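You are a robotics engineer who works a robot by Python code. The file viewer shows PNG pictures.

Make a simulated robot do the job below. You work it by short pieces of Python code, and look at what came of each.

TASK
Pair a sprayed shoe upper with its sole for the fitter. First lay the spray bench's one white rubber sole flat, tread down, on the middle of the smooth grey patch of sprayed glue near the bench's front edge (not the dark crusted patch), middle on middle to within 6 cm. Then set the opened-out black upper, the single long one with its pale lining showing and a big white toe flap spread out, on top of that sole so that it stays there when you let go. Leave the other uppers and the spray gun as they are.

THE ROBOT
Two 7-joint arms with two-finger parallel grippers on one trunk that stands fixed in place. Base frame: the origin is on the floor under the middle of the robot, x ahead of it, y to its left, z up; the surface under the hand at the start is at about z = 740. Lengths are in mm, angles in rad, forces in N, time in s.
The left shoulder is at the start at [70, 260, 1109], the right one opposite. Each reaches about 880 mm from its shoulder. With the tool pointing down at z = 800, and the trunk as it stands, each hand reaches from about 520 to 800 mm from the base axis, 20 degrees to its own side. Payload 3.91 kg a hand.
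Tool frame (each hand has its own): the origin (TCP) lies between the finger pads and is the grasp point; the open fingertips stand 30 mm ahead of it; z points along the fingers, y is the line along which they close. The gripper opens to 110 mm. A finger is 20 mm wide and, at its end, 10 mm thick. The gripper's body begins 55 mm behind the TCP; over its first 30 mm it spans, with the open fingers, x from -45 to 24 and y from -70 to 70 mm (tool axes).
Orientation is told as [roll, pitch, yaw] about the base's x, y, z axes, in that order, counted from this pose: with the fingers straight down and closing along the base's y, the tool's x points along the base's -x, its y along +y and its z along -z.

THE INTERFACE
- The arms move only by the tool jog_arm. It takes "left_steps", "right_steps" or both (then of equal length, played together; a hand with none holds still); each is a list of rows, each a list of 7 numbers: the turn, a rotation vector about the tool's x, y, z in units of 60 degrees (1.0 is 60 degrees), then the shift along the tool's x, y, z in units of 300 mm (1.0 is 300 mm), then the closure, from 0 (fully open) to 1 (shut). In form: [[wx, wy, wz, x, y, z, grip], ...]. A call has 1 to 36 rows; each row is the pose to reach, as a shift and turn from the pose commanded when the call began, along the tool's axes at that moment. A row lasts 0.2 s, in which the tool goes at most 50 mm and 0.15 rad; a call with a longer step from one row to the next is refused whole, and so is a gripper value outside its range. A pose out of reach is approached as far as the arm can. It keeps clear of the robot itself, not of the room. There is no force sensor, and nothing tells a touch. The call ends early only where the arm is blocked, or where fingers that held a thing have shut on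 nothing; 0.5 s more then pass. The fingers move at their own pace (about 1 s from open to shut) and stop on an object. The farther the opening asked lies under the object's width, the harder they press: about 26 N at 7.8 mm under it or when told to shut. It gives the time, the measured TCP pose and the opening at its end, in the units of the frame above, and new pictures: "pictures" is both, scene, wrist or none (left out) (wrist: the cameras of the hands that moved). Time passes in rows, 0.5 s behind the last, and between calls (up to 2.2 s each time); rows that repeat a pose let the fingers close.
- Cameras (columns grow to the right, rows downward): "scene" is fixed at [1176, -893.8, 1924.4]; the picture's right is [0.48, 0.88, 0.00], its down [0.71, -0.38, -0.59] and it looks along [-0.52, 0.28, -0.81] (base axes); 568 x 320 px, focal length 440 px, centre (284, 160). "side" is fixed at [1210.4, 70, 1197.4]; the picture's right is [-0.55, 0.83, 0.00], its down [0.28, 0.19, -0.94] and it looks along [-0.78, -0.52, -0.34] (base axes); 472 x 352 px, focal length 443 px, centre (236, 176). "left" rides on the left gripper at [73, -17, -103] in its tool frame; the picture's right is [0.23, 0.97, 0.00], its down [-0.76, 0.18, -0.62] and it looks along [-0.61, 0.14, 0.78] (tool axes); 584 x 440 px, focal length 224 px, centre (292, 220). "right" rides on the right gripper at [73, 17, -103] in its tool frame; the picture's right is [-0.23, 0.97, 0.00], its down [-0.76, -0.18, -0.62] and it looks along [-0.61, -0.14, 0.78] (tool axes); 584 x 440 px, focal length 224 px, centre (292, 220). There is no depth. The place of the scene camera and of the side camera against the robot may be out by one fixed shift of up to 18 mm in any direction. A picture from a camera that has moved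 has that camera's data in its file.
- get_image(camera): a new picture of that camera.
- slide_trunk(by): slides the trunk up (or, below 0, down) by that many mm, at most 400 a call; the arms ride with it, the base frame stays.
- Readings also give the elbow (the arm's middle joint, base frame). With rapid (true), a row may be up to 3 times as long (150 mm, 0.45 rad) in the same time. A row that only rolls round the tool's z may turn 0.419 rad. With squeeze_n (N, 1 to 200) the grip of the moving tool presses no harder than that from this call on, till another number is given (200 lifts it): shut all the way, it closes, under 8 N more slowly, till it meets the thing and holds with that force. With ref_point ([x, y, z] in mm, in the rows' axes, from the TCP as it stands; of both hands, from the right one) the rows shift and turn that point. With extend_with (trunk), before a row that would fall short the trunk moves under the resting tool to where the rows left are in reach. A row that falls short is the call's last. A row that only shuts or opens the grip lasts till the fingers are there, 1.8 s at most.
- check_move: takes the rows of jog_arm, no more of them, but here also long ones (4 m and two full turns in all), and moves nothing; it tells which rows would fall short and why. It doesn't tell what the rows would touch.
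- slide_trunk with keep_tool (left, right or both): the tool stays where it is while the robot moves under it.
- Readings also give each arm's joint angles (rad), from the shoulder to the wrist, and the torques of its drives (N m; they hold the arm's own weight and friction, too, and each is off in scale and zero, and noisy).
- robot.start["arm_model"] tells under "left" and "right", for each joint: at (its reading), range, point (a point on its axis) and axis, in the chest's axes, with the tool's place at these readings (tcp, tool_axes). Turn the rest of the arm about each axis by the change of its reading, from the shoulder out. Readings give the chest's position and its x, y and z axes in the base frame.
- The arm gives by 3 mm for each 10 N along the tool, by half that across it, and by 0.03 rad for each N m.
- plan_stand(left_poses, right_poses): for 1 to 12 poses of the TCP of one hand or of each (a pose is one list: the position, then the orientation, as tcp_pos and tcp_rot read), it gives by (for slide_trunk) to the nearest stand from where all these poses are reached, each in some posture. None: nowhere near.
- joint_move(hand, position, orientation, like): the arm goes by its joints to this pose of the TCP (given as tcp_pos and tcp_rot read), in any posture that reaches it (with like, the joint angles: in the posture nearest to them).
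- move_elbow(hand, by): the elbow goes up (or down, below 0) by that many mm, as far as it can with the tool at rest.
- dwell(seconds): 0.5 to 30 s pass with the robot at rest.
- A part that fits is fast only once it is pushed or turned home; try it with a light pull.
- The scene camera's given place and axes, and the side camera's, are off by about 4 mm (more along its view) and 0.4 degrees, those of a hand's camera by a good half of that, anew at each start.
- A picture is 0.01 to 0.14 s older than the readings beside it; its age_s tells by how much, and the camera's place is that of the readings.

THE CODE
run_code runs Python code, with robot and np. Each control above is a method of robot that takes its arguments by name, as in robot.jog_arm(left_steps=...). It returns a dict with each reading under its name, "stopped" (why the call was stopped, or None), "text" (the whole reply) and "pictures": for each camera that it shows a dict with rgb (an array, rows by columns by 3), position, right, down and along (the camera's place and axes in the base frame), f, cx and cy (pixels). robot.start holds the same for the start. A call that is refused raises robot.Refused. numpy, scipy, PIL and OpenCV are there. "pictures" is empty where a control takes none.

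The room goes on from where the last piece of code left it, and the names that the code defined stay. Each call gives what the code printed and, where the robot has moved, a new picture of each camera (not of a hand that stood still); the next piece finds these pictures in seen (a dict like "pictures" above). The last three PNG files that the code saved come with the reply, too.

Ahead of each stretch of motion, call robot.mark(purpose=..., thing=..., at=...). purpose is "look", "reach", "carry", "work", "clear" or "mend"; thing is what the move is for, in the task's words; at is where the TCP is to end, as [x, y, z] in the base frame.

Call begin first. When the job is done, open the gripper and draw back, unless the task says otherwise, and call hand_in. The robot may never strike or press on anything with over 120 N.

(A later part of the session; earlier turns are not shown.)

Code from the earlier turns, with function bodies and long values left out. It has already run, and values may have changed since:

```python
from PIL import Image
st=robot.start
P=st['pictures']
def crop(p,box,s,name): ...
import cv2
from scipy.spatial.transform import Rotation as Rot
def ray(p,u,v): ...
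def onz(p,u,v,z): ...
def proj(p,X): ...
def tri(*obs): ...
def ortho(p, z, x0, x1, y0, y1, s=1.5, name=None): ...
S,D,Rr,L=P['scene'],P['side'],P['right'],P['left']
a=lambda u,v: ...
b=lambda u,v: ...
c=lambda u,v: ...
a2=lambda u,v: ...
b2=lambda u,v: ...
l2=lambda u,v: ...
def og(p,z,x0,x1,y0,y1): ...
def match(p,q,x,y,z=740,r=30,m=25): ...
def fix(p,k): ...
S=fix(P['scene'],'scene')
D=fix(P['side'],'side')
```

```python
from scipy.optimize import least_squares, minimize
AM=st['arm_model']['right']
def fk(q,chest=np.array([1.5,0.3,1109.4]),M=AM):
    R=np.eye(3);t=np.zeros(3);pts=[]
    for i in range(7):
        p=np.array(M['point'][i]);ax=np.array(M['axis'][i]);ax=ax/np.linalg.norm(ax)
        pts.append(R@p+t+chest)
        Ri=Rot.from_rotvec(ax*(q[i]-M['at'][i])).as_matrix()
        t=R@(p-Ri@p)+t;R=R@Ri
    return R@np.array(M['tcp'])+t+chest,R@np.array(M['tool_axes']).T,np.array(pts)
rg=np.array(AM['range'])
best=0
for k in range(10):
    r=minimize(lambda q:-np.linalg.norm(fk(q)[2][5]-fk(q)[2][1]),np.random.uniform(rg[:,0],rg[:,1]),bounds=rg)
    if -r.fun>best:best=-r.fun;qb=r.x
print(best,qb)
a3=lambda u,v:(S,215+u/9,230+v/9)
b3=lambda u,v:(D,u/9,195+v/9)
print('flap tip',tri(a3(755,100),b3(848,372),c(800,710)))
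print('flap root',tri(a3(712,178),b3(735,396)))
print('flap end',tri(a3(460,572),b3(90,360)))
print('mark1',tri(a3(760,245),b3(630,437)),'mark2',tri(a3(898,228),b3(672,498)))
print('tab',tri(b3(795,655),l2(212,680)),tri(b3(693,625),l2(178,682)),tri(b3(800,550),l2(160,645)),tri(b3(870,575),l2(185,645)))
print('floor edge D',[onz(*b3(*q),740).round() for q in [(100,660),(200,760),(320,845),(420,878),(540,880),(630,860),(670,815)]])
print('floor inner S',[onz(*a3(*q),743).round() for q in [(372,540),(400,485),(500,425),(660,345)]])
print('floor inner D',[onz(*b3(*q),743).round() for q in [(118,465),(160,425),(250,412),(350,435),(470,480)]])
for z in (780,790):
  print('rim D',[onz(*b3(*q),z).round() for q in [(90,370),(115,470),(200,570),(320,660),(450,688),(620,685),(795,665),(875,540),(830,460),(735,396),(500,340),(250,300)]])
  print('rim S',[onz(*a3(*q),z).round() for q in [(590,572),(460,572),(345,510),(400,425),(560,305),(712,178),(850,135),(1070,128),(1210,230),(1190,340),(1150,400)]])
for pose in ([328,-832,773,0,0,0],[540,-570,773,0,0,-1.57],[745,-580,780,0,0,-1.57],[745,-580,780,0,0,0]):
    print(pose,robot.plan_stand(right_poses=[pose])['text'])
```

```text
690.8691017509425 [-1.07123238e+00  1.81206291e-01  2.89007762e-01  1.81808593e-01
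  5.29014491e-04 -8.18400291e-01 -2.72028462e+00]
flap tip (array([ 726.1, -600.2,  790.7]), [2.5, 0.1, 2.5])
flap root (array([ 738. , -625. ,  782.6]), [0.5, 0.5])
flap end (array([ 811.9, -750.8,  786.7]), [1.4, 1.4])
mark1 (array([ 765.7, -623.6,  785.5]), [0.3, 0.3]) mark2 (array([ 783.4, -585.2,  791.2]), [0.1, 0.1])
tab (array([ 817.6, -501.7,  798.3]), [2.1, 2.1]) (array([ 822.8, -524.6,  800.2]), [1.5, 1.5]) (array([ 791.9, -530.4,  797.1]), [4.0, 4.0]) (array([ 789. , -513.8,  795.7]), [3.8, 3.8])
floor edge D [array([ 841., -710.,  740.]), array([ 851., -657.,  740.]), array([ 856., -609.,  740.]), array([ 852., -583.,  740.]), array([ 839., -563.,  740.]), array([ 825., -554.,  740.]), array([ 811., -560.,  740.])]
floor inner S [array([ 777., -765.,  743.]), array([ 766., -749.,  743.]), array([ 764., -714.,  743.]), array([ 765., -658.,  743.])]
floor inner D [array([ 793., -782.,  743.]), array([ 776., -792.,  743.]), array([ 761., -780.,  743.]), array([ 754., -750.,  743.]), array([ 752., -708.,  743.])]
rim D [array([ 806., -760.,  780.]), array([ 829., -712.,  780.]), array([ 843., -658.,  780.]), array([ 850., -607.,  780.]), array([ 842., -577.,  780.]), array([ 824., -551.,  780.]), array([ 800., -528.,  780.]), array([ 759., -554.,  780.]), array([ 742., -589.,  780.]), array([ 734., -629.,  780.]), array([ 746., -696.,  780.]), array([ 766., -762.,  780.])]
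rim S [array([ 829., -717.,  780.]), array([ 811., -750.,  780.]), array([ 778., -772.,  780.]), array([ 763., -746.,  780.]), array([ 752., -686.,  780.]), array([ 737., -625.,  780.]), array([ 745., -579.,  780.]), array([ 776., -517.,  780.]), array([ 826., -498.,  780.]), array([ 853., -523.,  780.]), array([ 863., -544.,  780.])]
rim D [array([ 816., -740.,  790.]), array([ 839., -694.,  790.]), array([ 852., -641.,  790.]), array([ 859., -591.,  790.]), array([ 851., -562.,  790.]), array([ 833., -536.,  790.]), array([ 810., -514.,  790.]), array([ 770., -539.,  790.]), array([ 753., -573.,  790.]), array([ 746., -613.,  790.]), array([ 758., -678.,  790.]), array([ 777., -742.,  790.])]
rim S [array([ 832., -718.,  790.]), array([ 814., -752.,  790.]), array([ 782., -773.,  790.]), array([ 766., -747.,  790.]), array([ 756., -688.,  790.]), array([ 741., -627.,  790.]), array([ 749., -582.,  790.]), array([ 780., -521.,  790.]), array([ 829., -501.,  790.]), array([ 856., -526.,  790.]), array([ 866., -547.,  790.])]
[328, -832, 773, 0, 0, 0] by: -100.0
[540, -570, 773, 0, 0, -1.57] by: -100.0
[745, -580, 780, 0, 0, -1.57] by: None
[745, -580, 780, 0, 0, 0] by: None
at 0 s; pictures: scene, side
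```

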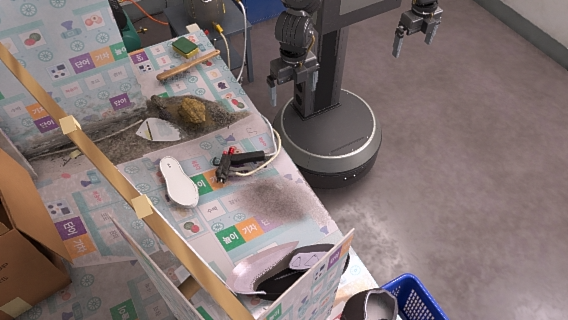

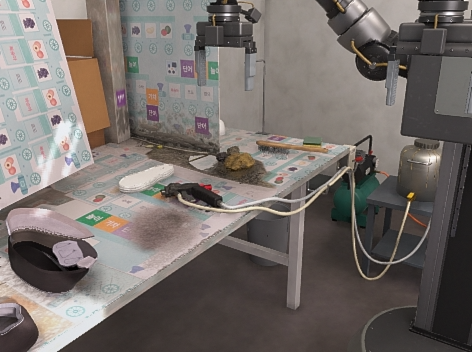

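```python
from scipy.spatial.transform import Slerp
from scipy.interpolate import PchipInterpolator
R0=np.diag([-1.,1,-1])
def Rof(rpy): return Rot.from_euler('xyz',rpy).as_matrix()@R0
def rpyof(R): return Rot.from_matrix(R@R0).as_euler('xyz')
def Ryaw(deg): return Rof([0,0,np.radians(deg)])
def pose(r): return np.array(r['right_tcp_pos'],float),Rof(r['right_tcp_rot'])
def mkrows(p0,Ra,g0,wps,vmax=42,wmax=0.14,ease=True):
    # wps: list of (pos,R,grip); smooth path through them
    ps=np.array([p0]+[w[0] for w in wps],float);Rs=Rot.from_matrix([Ra]+[w[1] for w in wps]);gs=[g0]+[w[2] for w in wps]
    seg=[max(np.linalg.norm(ps[i+1]-ps[i])/vmax,(Rs[i].inv()*Rs[i+1]).magnitude()/wmax,1e-3) for i in range(len(wps))]
    t=np.r_[0,np.cumsum(seg)];f=PchipInterpolator(t,ps);sl=Slerp(t,Rs)
    tt=np.linspace(0,t[-1],600);pp=f(tt);RR=sl(tt)
    ds=np.maximum(np.linalg.norm(np.diff(pp,axis=0),axis=1)/vmax,(RR[:-1].inv()*RR[1:]).magnitude()/wmax)+1e-9
    s=np.r_[0,np.cumsum(ds)];n=int(np.ceil(s[-1]+(1 if ease else 0)))
    w=np.ones(n)
    if ease and n>=3:w[0]=w[-1]=0.5
    tk=np.clip(np.interp(np.cumsum(w)/w.sum()*s[-1],s,tt),0,t[-1])
    rows=[];pts=[]
    for x in tk:
        p=f(x);R=sl(x).as_matrix();pts.append((p,R))
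        rows.append([*(Rot.from_matrix(Ra.T@R).as_rotvec()/(np.pi/3)),*(Ra.T@(p-p0)/300),float(np.interp(x,t,gs))])
    return [[float(v) for v in r] for r in rows],pts
def show(r):
    for k in ('stopped','time_s','right_tcp_pos','right_tcp_rot','right_opening','right_joint angles','right_joint torques','right_elbow','chest position'):print(k,r.get(k))
def plane(p,q1,q2):
    o,d1=ray(*p(*q1));_,d2=ray(*p(*q2));n=np.cross(d1,d2);return o,n/np.linalg.norm(n)
def hit(obs,pl):
    o,d=ray(*obs);return (o+d*((pl[0]-o)@pl[1])/(d@pl[1])).round()
print('board side edge',hit(c(0,610),plane(b2,(282,490),(155,0))),'bottom edge',hit(c(455,730),plane(b2,(282,490),(0,630))))
print('gun top',tri(a(450,152),c(500,50)),tri(a(578,180),b(997,305),c(722,185)))
robot.mark(purpose='reach',thing='white rubber sole',at=[328,-833,773])
r=robot.slide_trunk(by=-130);show(r)
p0,Ra=pose(r)
rows,pts=mkrows(p0,Ra,0,[([385,-660,925],Ryaw(89),0.08),([328,-833,850],Ryaw(178),0.15)],wmax=0.145)
print(len(rows),robot.check_move(right_steps=rows)['text'])
```

```text
board side edge [ 466. -932.  910.] bottom edge [ 672. -868.  806.]
gun top (array([ 311. , -622.2,  760.8]), [0.0, 0.0]) (array([ 385.3, -538.9,  764.3]), [5.0, 4.2, 1.5])
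stopped None
time_s 2.1
right_tcp_pos [451.1, -469.8, 958.0]
right_tcp_rot [0.002, -0.001, -0.001]
right_opening 109.8
right_joint angles [-0.349, 2.447, 0.318, 1.772, -1.183, 0.747, 2.229]
right_joint torques [10.77, 11.4, 5.33, -3.23, 0.18, 0.03, -0.05]
right_elbow [199.0, -494.0, 1247.0]
chest position [0.4, -0.8, 979.8]
23 every row is in reach
at 2 s; pictures: scene, right, left, side
```

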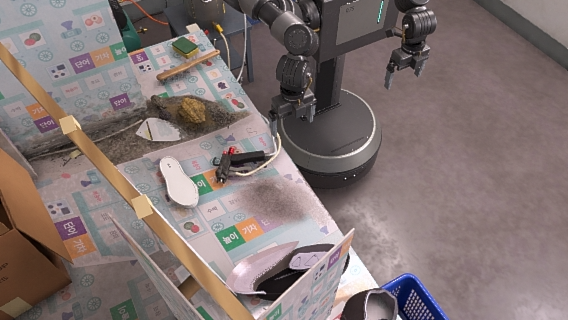

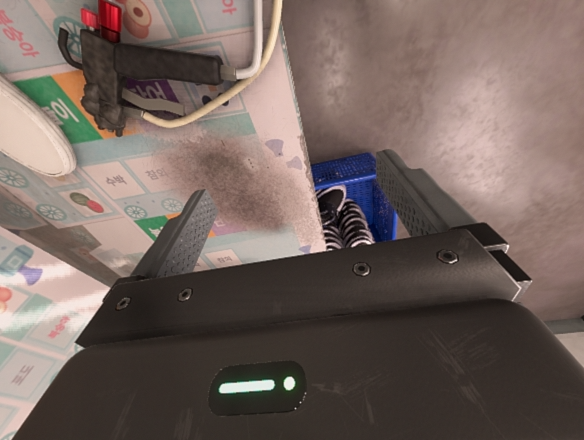

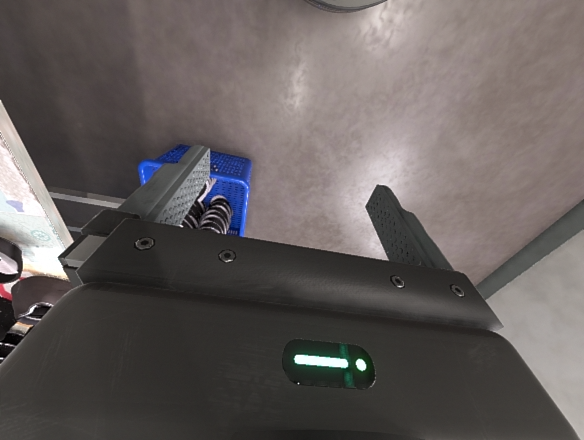

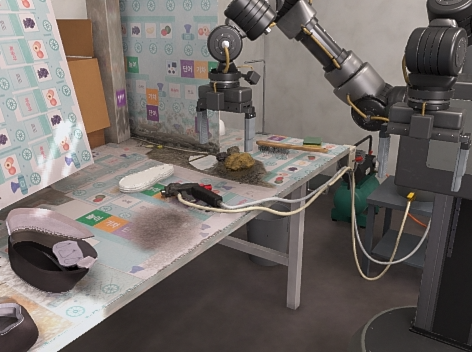

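```python
W1=seen['right'];L1=seen['left']
r=robot.jog_arm(right_steps=rows);show(r)
```

```text
stopped None
time_s 7.2
right_tcp_pos [327.8, -832.6, 848.9]
right_tcp_rot [0.003, -0.007, 3.109]
right_opening 94.0
right_joint angles [-0.569, 2.236, -0.754, 1.009, -0.271, 1.098, -1.309]
right_joint torques [8.61, 19.93, 1.06, -5.27, -0.07, 0.08, 0.02]
right_elbow [205.7, -570.9, 1149.5]
chest position [0.7, -0.8, 979.9]
at 7 s; pictures: scene, right, side
```

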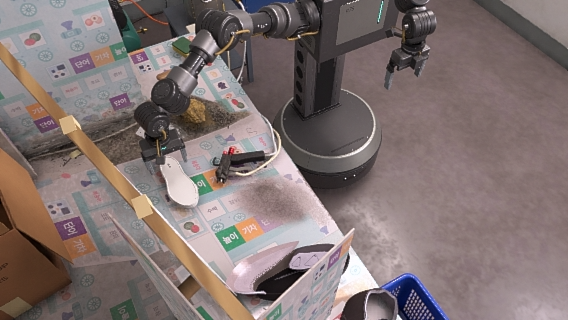

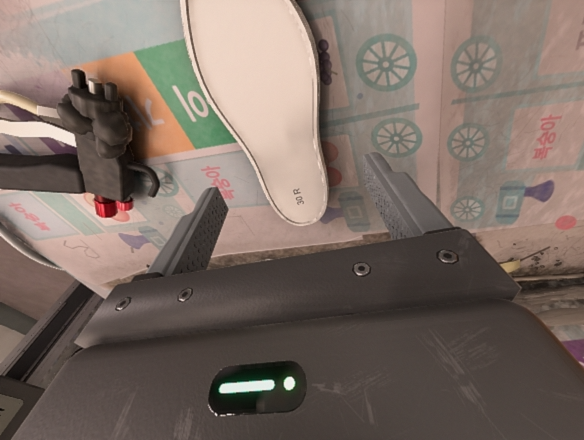

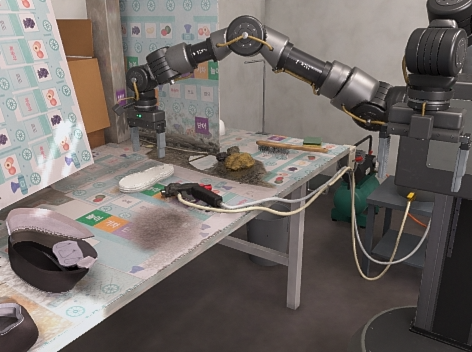

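```python
W2=seen['right']
for z in (734,737,740,743):
    print(z,[match(Rr,W2,*xy,z=z,r=22) for xy in [(305,-752),(383,-760),(365,-930)]],[match(Rr,W1,*xy,z=z,r=22) for xy in [(383,-760),(512,-850),(495,-505)]])
print(tri((W2,297,196),c(73,94)),tri((W2,297,196),a(196,222)))
ortho(W2,763,220,470,-910,-750,4,'a.png')
ortho(W1,739,380,720,-760,-440,3,'b.png')
```

```text
734 [(14, 16, 0.39), (1, 15, 0.94), (0, 12, 0.85)] [(1, -1, 0.95), (1, -1, 0.99), (2, 0, 0.99)]
737 [(1, 11, 0.4), (1, 11, 0.91), (1, 10, 0.88)] [(1, 0, 0.98), (1, 0, 1.0), (1, 0, 0.99)]
740 [(2, 8, 0.41), (1, 8, 0.82), (1, 8, 0.89)] [(1, 1, 0.99), (1, 1, 0.99), (1, 0, 0.99)]
743 [(2, 4, 0.42), (2, 5, 0.73), (2, 5, 0.9)] [(1, 2, 0.99), (0, 2, 0.99), (1, 1, 0.98)]
(array([ 282.3, -826.6,  769.3]), [2.8, 2.8]) (array([ 308.5, -833.3,  802.3]), [3.2, 3.2])
at 7 s; pictures: a.png, b.png
```

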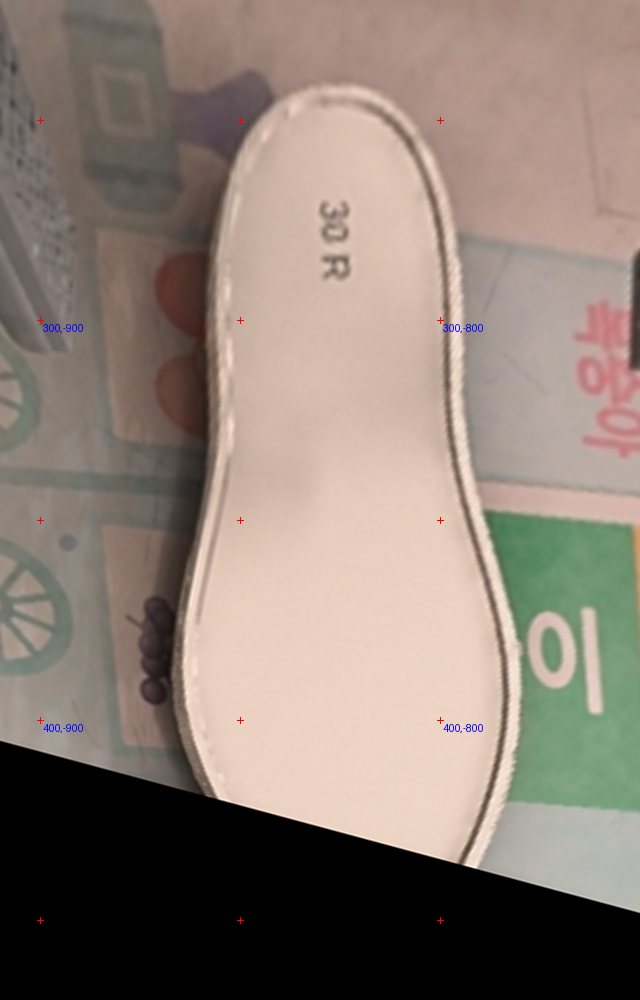

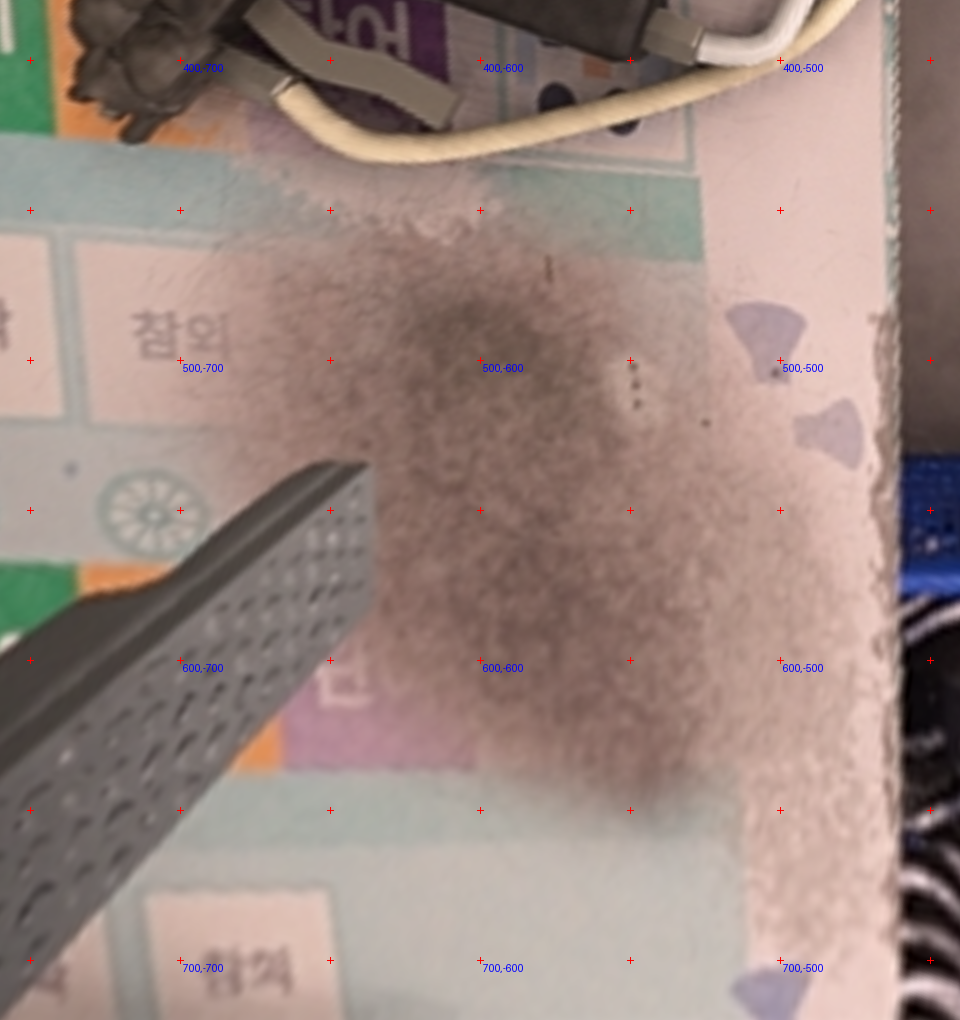

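```python
def matchsub(p,q,x,y,z=740,r=20,m=16):
    def prep(I):
        I=I.astype(np.float32);return cv2.GaussianBlur(I,(0,0),1.2)-cv2.GaussianBlur(I,(0,0),8)
    t=prep(og(p,z,x-r,x+r,y-r,y+r));I=prep(og(q,z,x-r-m,x+r+m,y-r-m,y+r+m))
    R=cv2.matchTemplate(I,t,cv2.TM_CCOEFF_NORMED);i,j=np.unravel_index(R.argmax(),R.shape)
    if min(i,j)<2 or max(i,j)>2*m-2 or R.max()<0.75:return None
    cx=R[i-1,j]-2*R[i,j]+R[i+1,j];cy=R[i,j-1]-2*R[i,j]+R[i,j+1]
    if max(cx,cy)>-0.025:return None
    return i-m+(R[i-1,j]-R[i+1,j])/(2*cx),j-m+(R[i,j-1]-R[i,j+1])/(2*cy)
def vis(p,x,y,r=24):
    h,w=p['rgb'].shape[:2];Q=np.array([[x+i*r,y+j*r,740] for i in(-1,1) for j in(-1,1)]);uv=proj(p,Q)
    return ((Q-p['position'])@p['along']>0).all() and (uv>0).all() and (uv[:,0]<w).all() and (uv[:,1]<(250 if w==584 else h)).all()
cams={'W0':Rr,'W1':W1,'W2':W2,'S':P['scene'],'D':P['side']}
def free(x,y): return not((215<x<480 and -915<y<-765) or (260<x<450 and -765<y) or y>-490 or (x>620 and y<-530))
def gather(pairs,free=free):
    M=[]
    for A,B in pairs:
        n=0
        for x in range(200,800,20):
            for y in range(-1000,-480,20):
                if free(x,y) and vis(cams[A],x,y) and vis(cams[B],x,y):
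                    d=matchsub(cams[A],cams[B],x,y)
                    if d: M.append((A,B,proj(cams[A],[x,y,740]),proj(cams[B],[x+d[0],y+d[1],740])));n+=1
        print(A,B,n)
    return M
M=gather([('W0','W1'),('W0','W2'),('W0','S'),('W0','D'),('W2','S'),('W1','S'),('S','D'),('W2','D')])
def adj(p,v):
    A=np.array([p['right'],p['down'],p['along']],float).T;B=A@Rot.from_rotvec(v[:3]).as_matrix()
    q=dict(p);q['right'],q['down'],q['along']=B.T;q['position']=np.array(p['position'])+A@v[3:6];return q
def cam(k,x,p=None):
    p=cams[k] if p is None else p
    if k[0]=='W':return adj(p,x[0:6])
    q=adj(p,x[6:12] if k=='S' else x[12:18]);q['position']=q['position']+x[18:21];return q
sig=np.r_[[.004]*3,[2.2]*3,[.007]*3,4,4,7,[.007]*3,4,4,7,[9]*3,4]
def res(x):
    C={k:cam(k,x) for k in cams};z=740+x[21]
    return np.r_[np.concatenate([(onz(C[A],*u,z)-onz(C[B],*v,z))[:2]/1.5 for A,B,u,v in M]),x/sig]
sol=least_squares(res,np.zeros(22),loss='soft_l1',x_scale=sig);X=sol.x
print(X.round(4),np.sqrt(np.diag(np.linalg.inv(sol.jac.T@sol.jac)))[[0,1,2,3,4,5,21]],np.median(abs(sol.fun)))
W2c=cam('W2',X)
print(tri((W2c,297,196),(cam('W0',X),73/3,94/3)))
ortho(W2c,765,220,470,-910,-750,4,'a.png')
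```

```text
W0 W1 130
W0 W2 3
W0 S 142
W0 D 111
W2 S 2
W1 S 103
S D 132
W2 D 1
[-8.00000e-03  2.10000e-03  3.00000e-03  2.86150e+00 -2.20880e+00
 -2.16990e+00  1.10000e-03 -1.30000e-03  4.90000e-03 -2.31680e+00
  1.71330e+00 -1.13601e+01  2.90000e-03 -1.30000e-03  2.00000e-04
  3.32350e+00  8.62900e-01 -1.32589e+01  1.76741e+01  2.21230e+00
  2.82800e+00 -1.07300e+00] [1.03718153e-03 2.20406491e-03 2.68762619e-03 6.65869827e-01
 1.80633581e+00 2.16072051e+00 2.68982847e+00] 0.13982784092528772
(array([ 280.1, -828.7,  762.6]), [0.8, 0.8])
at 7 s; pictures: a.png
```

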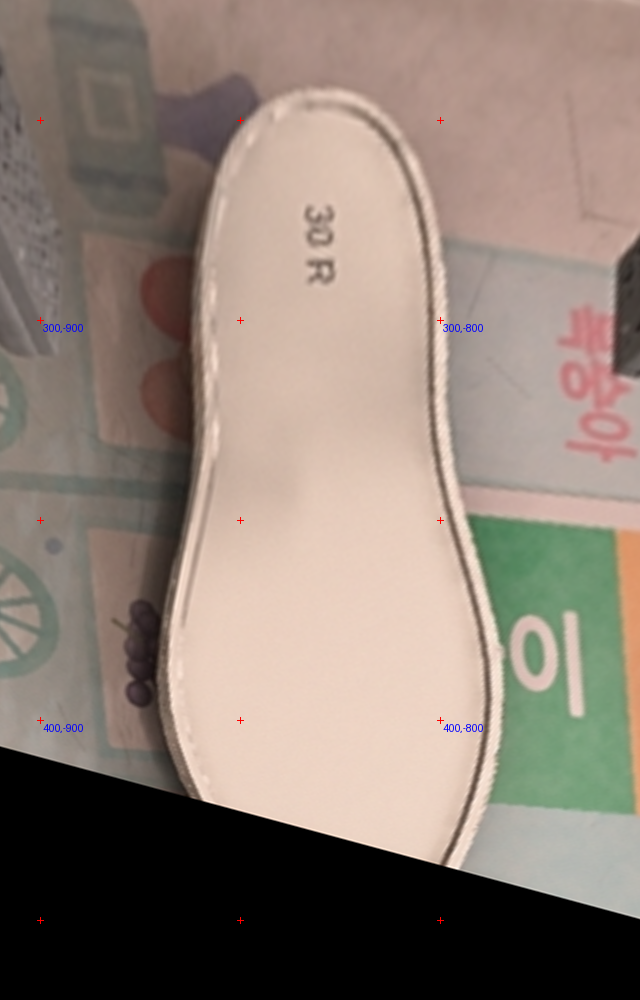

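```python
robot.mark(purpose='reach',thing='white rubber sole',at=[322,-829.5,775])
cp,cR=np.array([328,-833,849.5]),Rof([0.001,-0.003,3.108])
rows,pts=mkrows(cp,cR,0.15,[([322,-829.5,775],Ryaw(180),0.2)],vmax=30)
rows.append(rows[-1][:6]+[1.0])
r=robot.jog_arm(right_steps=rows);show(r)
```

```text
stopped None
time_s 9.7
right_tcp_pos [321.3, -829.7, 775.4]
right_tcp_rot [-0.003, 0.003, 3.14]
right_opening 69.6
right_joint angles [-0.641, 2.152, -0.693, 1.073, -0.225, 0.948, -1.312]
right_joint torques [8.58, 19.76, 1.08, -5.68, 0.1, 0.0, -0.06]
right_elbow [203.7, -584.8, 1118.2]
chest position [0.6, -1.2, 979.8]
at 10 s; pictures: scene, right, side
```

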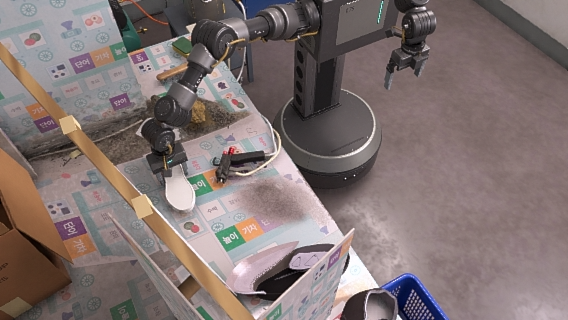

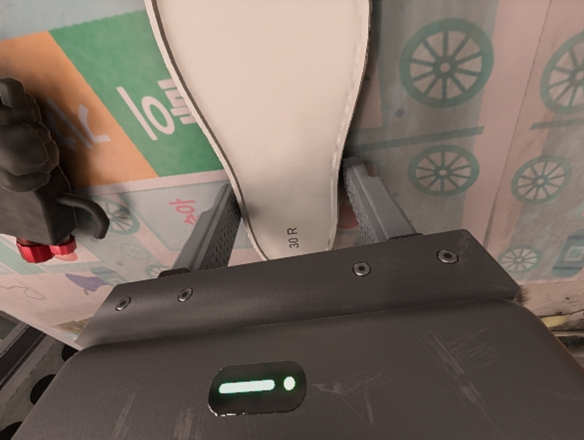

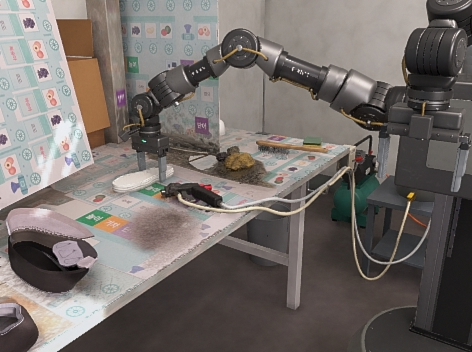

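```python
W3=cam('W',X,seen['right']);S3=cam('S',X,seen['scene'])
def side_by_side(ims,n):
    W=Image.new('RGB',(sum(i.width for i in ims),max(i.height for i in ims)));o=0
    for i in ims:W.paste(i,(o,0));o+=i.width
    W.save(n)
side_by_side([ortho(p,765,220,490,-910,-750,3) for p in (cam('S',X),S3,W3)],'a.png')
crop(W3,(130,0,460,290),3.5,'b.png')
crop(seen['side'],(95,140,215,210),9,'c.png')
```

```text
at 10 s; pictures: a.png, b.png, c.png
```

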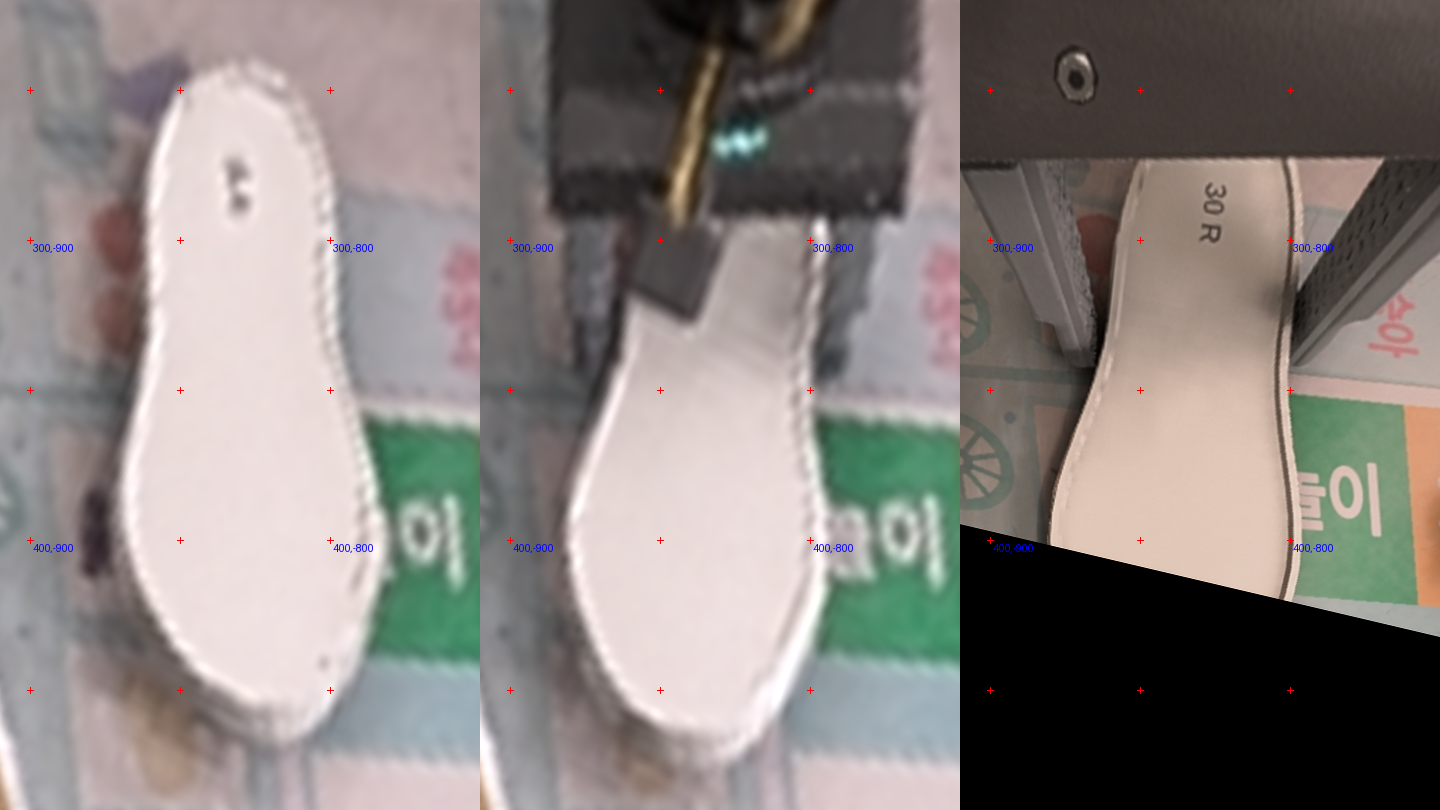

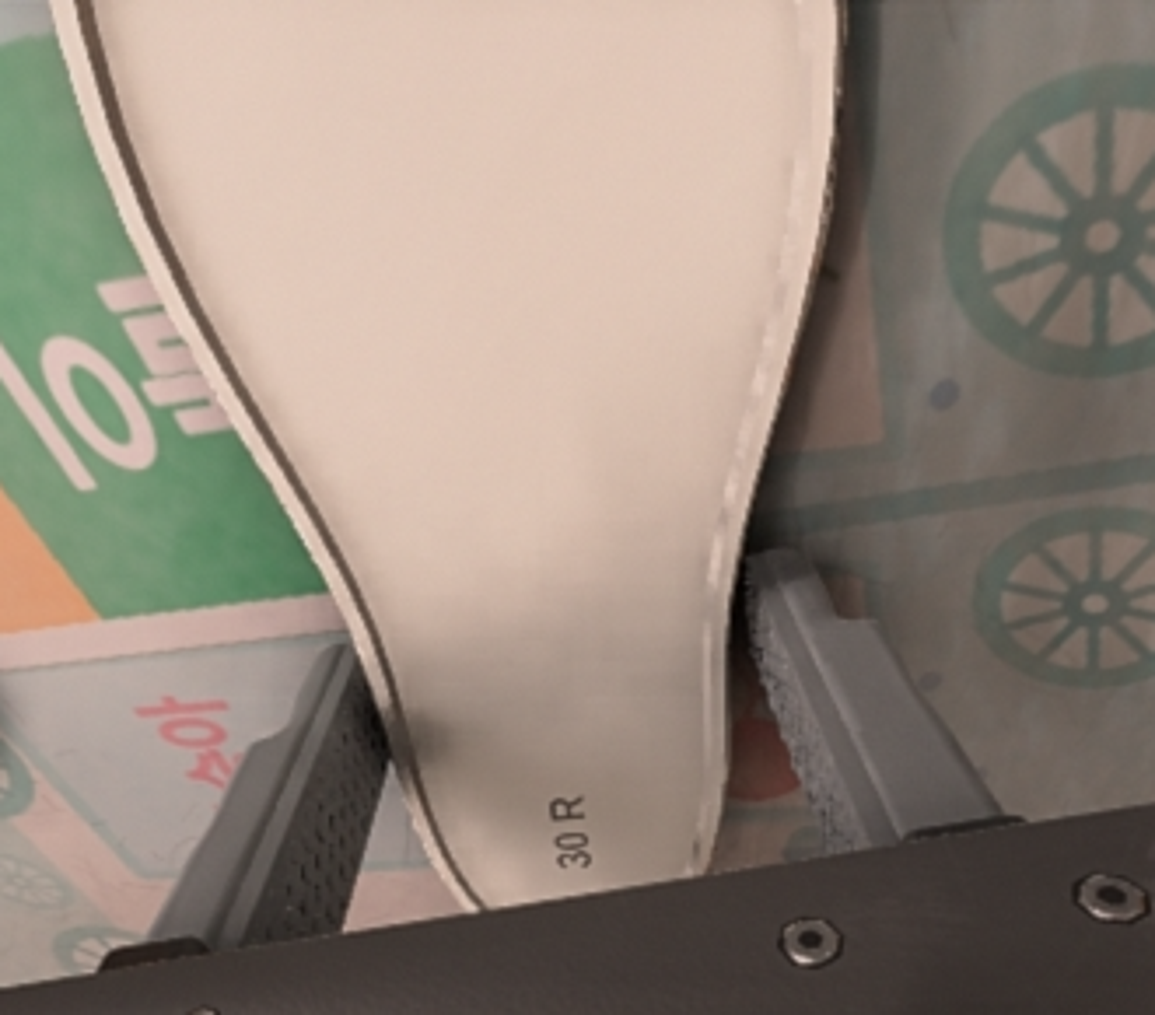

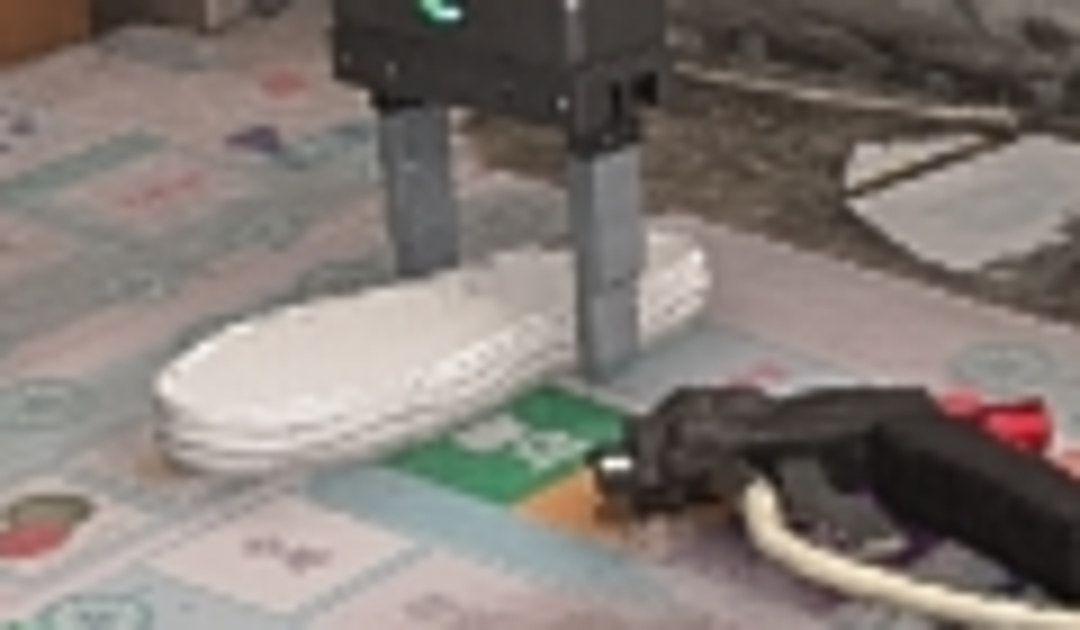

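```python
robot.mark(purpose='carry',thing='white rubber sole',at=[553,-561,776])
cp,cR=pose(r)
rows,pts=mkrows(cp,cR,1,[([325,-828,815],Ryaw(178),1),([348,-815,850],Ryaw(170),1)],vmax=30)
r=robot.jog_arm(right_steps=rows);show(r)
```

```text
stopped None
time_s 11.0
right_tcp_pos [350.4, -815.4, 851.3]
right_tcp_rot [0.005, -0.001, 2.971]
right_opening 69.6
right_joint angles [-0.574, 2.267, -0.689, 1.058, -0.328, 1.063, -1.164]
right_joint torques [9.42, 18.72, 0.72, -5.07, 0.17, 0.09, -0.17]
right_elbow [214.6, -561.9, 1157.0]
chest position [0.7, -1.2, 979.8]
at 11 s; pictures: scene, right, side
```

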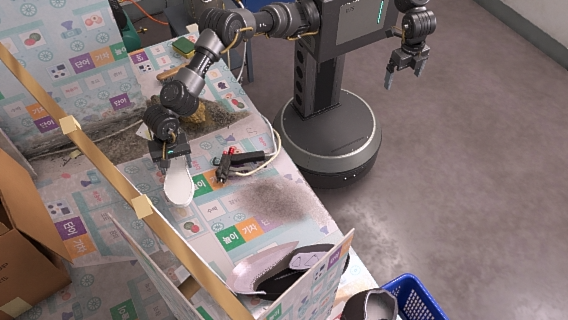

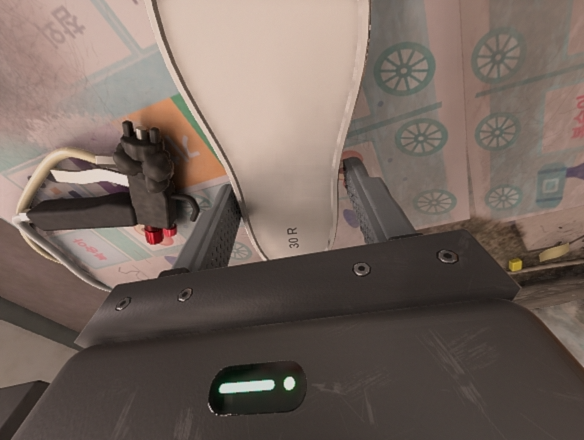

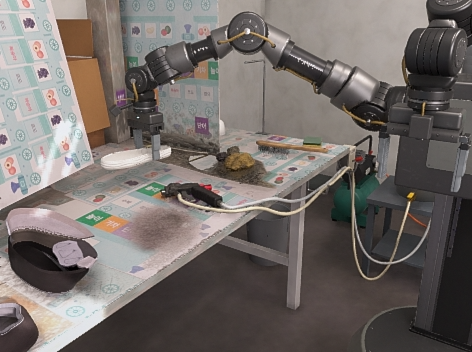

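```python
W4=seen['right']
robot.mark(purpose='carry',thing='white rubber sole',at=[553,-561,775.5])
cp,cR=pose(r)
rows,pts=mkrows(cp,cR,1,[([470,-665,852],Ryaw(122),1),([548,-567,815],Ryaw(89),1),([553,-561,790],Ryaw(88),1)],vmax=40)
ck=robot.check_move(right_steps=rows)['text'];print(len(rows),ck)
if 'every row' in ck:
    r=robot.jog_arm(right_steps=rows);show(r)
    if not r['stopped'] and r['right_opening']>66:
        cp,cR=pose(r)
        rows,pts=mkrows(cp,cR,1,[([553,-561,775.3],Ryaw(88),1)],vmax=10,ease=False)
        r=robot.jog_arm(right_steps=rows);show(r)
```

```text
12 every row is in reach
stopped None
time_s 13.9
right_tcp_pos [553.0, -559.5, 788.0]
right_tcp_rot [0.001, -0.001, 1.534]
right_opening 69.6
right_joint angles [-0.892, 2.447, 0.218, 1.314, -0.815, 0.693, 0.576]
right_joint torques [15.37, 8.18, 3.9, -3.76, 0.07, 0.04, -0.16]
right_elbow [318.8, -497.4, 1141.1]
chest position [0.6, -1.0, 979.9]
stopped None
time_s 14.7
right_tcp_pos [553.8, -562.6, 776.3]
right_tcp_rot [0.003, -0.001, 1.534]
right_opening 69.6
right_joint angles [-0.916, 2.438, 0.222, 1.309, -0.798, 0.677, 0.579]
right_joint torques [14.68, 8.73, 4.13, -4.05, 0.12, 0.03, -0.16]
right_elbow [321.7, -500.2, 1133.3]
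chest position [0.7, -1.0, 979.9]
at 15 s; pictures: scene, right, side
```

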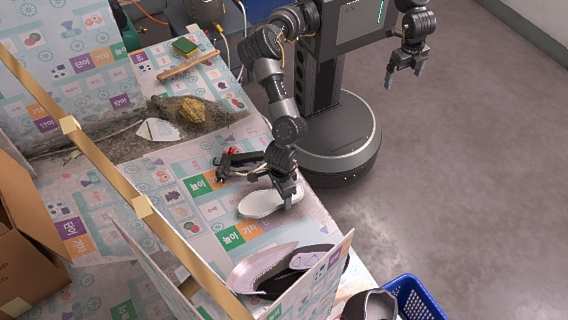

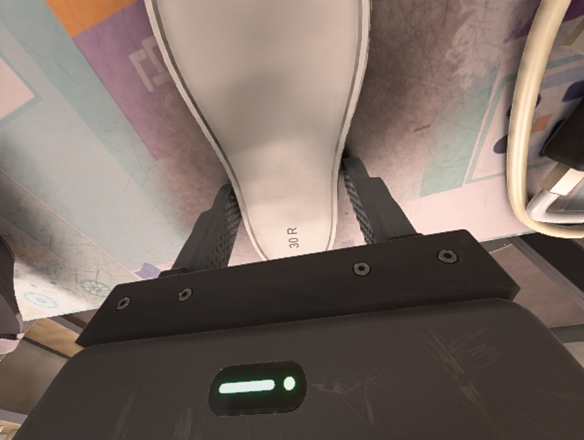

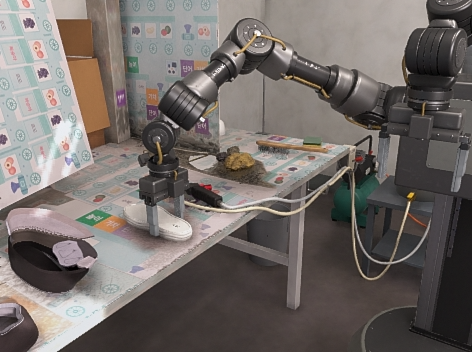

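```python
W5=seen['right']
def Rtilt(az,tilt,side=0):
    # az: azimuth of the wall's inward normal; tips lean that way by tilt
    return Rot.from_euler('z',az,degrees=True).as_matrix()@Rot.from_euler('y',-tilt,degrees=True).as_matrix()@Rot.from_euler('x',side,degrees=True).as_matrix()@Ryaw(90)
Rg=Rtilt(-16,27);print(Rg.round(3))
robot.mark(purpose='clear',thing='white rubber sole',at=[565,-563,845])
cp,cR=pose(r)
rows,pts=mkrows(cp,cR,0.15,[([554,-562,815],cR,0.15),([565,-563,845],Rtilt(-3,3),0.15)],vmax=35)
rows=[[0,0,0,0,0,0,0.15]]+rows
r=robot.jog_arm(right_steps=rows,pictures='wrist');show(r);W6=r['pictures']['right']
robot.mark(purpose='reach',thing='opened-out black upper',at=[750,-590,778])
cp,cR=pose(r)
rows,pts=mkrows(cp,cR,0.15,[([630,-568,872],Rtilt(-10,15),0.35),([702,-576,872],Rg,0.55)],vmax=40)
ck=robot.check_move(right_steps=rows)['text'];print(len(rows),ck)
if 'every row' in ck:
    r=robot.jog_arm(right_steps=rows);show(r)
```

```text
[[-0.276 -0.856  0.436]
 [-0.961  0.246 -0.125]
 [-0.    -0.454 -0.891]]
stopped None
time_s 16.4
right_tcp_pos [564.4, -564.1, 846.6]
right_tcp_rot [-0.058, 0.004, 1.52]
right_opening 93.6
right_joint angles [-0.789, 2.473, 0.195, 1.292, -0.853, 0.742, 0.562]
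right_joint torques [14.9, 10.01, 3.5, -4.32, 0.07, 0.05, -0.12]
right_elbow [305.6, -488.3, 1170.0]
chest position [0.6, -1.0, 979.8]
5 every row is in reach
stopped None
time_s 17.9
right_tcp_pos [701.5, -575.7, 872.7]
right_tcp_rot [-0.468, -0.002, 1.289]
right_opening 49.5
right_joint angles [-0.977, 2.515, 0.386, 0.976, -0.674, 0.531, 0.826]
right_joint torques [16.27, 7.3, 4.29, -4.25, 0.98, -0.16, -0.1]
right_elbow [345.8, -475.6, 1129.5]
chest position [0.5, -0.9, 979.9]
at 18 s; pictures: scene, right, side
```

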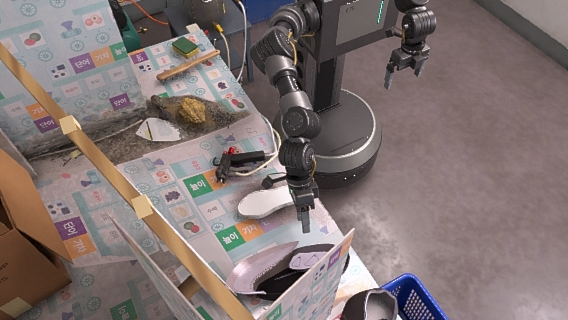

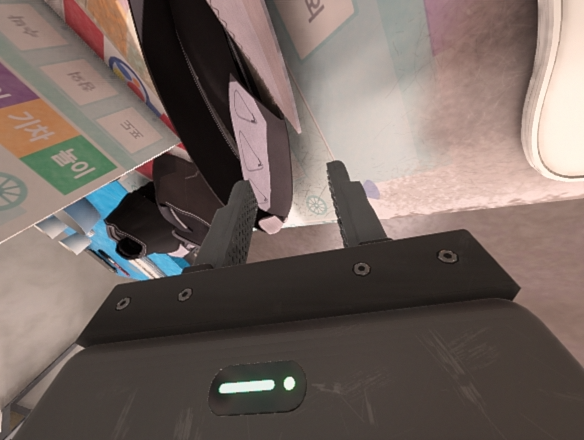

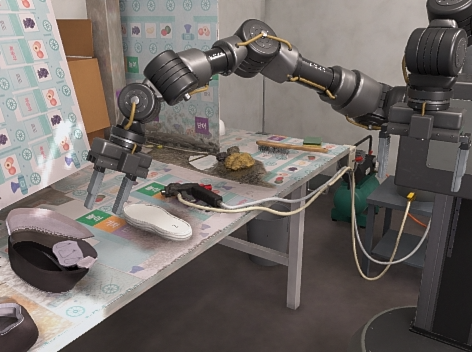

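```python
W7=seen['right'];S7=seen['scene'];D7=seen['side']
def avg(camname,n=6):
    ims=[robot.get_image(camera=camname)['pictures'][camname] for _ in range(n)]
    p=dict(ims[0]);p['rgb']=np.mean([i['rgb'] for i in ims],0).astype(np.uint8);return p
W7=avg('right');S7=avg('scene');D7=avg('side')
def gam(p,g=0.55):
    q=dict(p);q['rgb']=(255*(p['rgb']/255.)**g).astype(np.uint8);return q
crop(gam(W7),(110,0,370,250),4.5,'a.png')
def cr(p,box,s):
    im=Image.fromarray(p['rgb']).crop(box);return im.resize((int(im.width*s),int(im.height*s)),Image.BICUBIC)
side_by_side([cr(gam(W6),(0,0,130,350),3),cr(gam(W5),(0,200,70,380),5.8),cr(gam(L),(0,160,90,260),7)],'b.png')
crop(gam(D7),(0,195,120,305),9,'c.png')
```

```text
at 18 s; pictures: a.png, b.png, c.png
```

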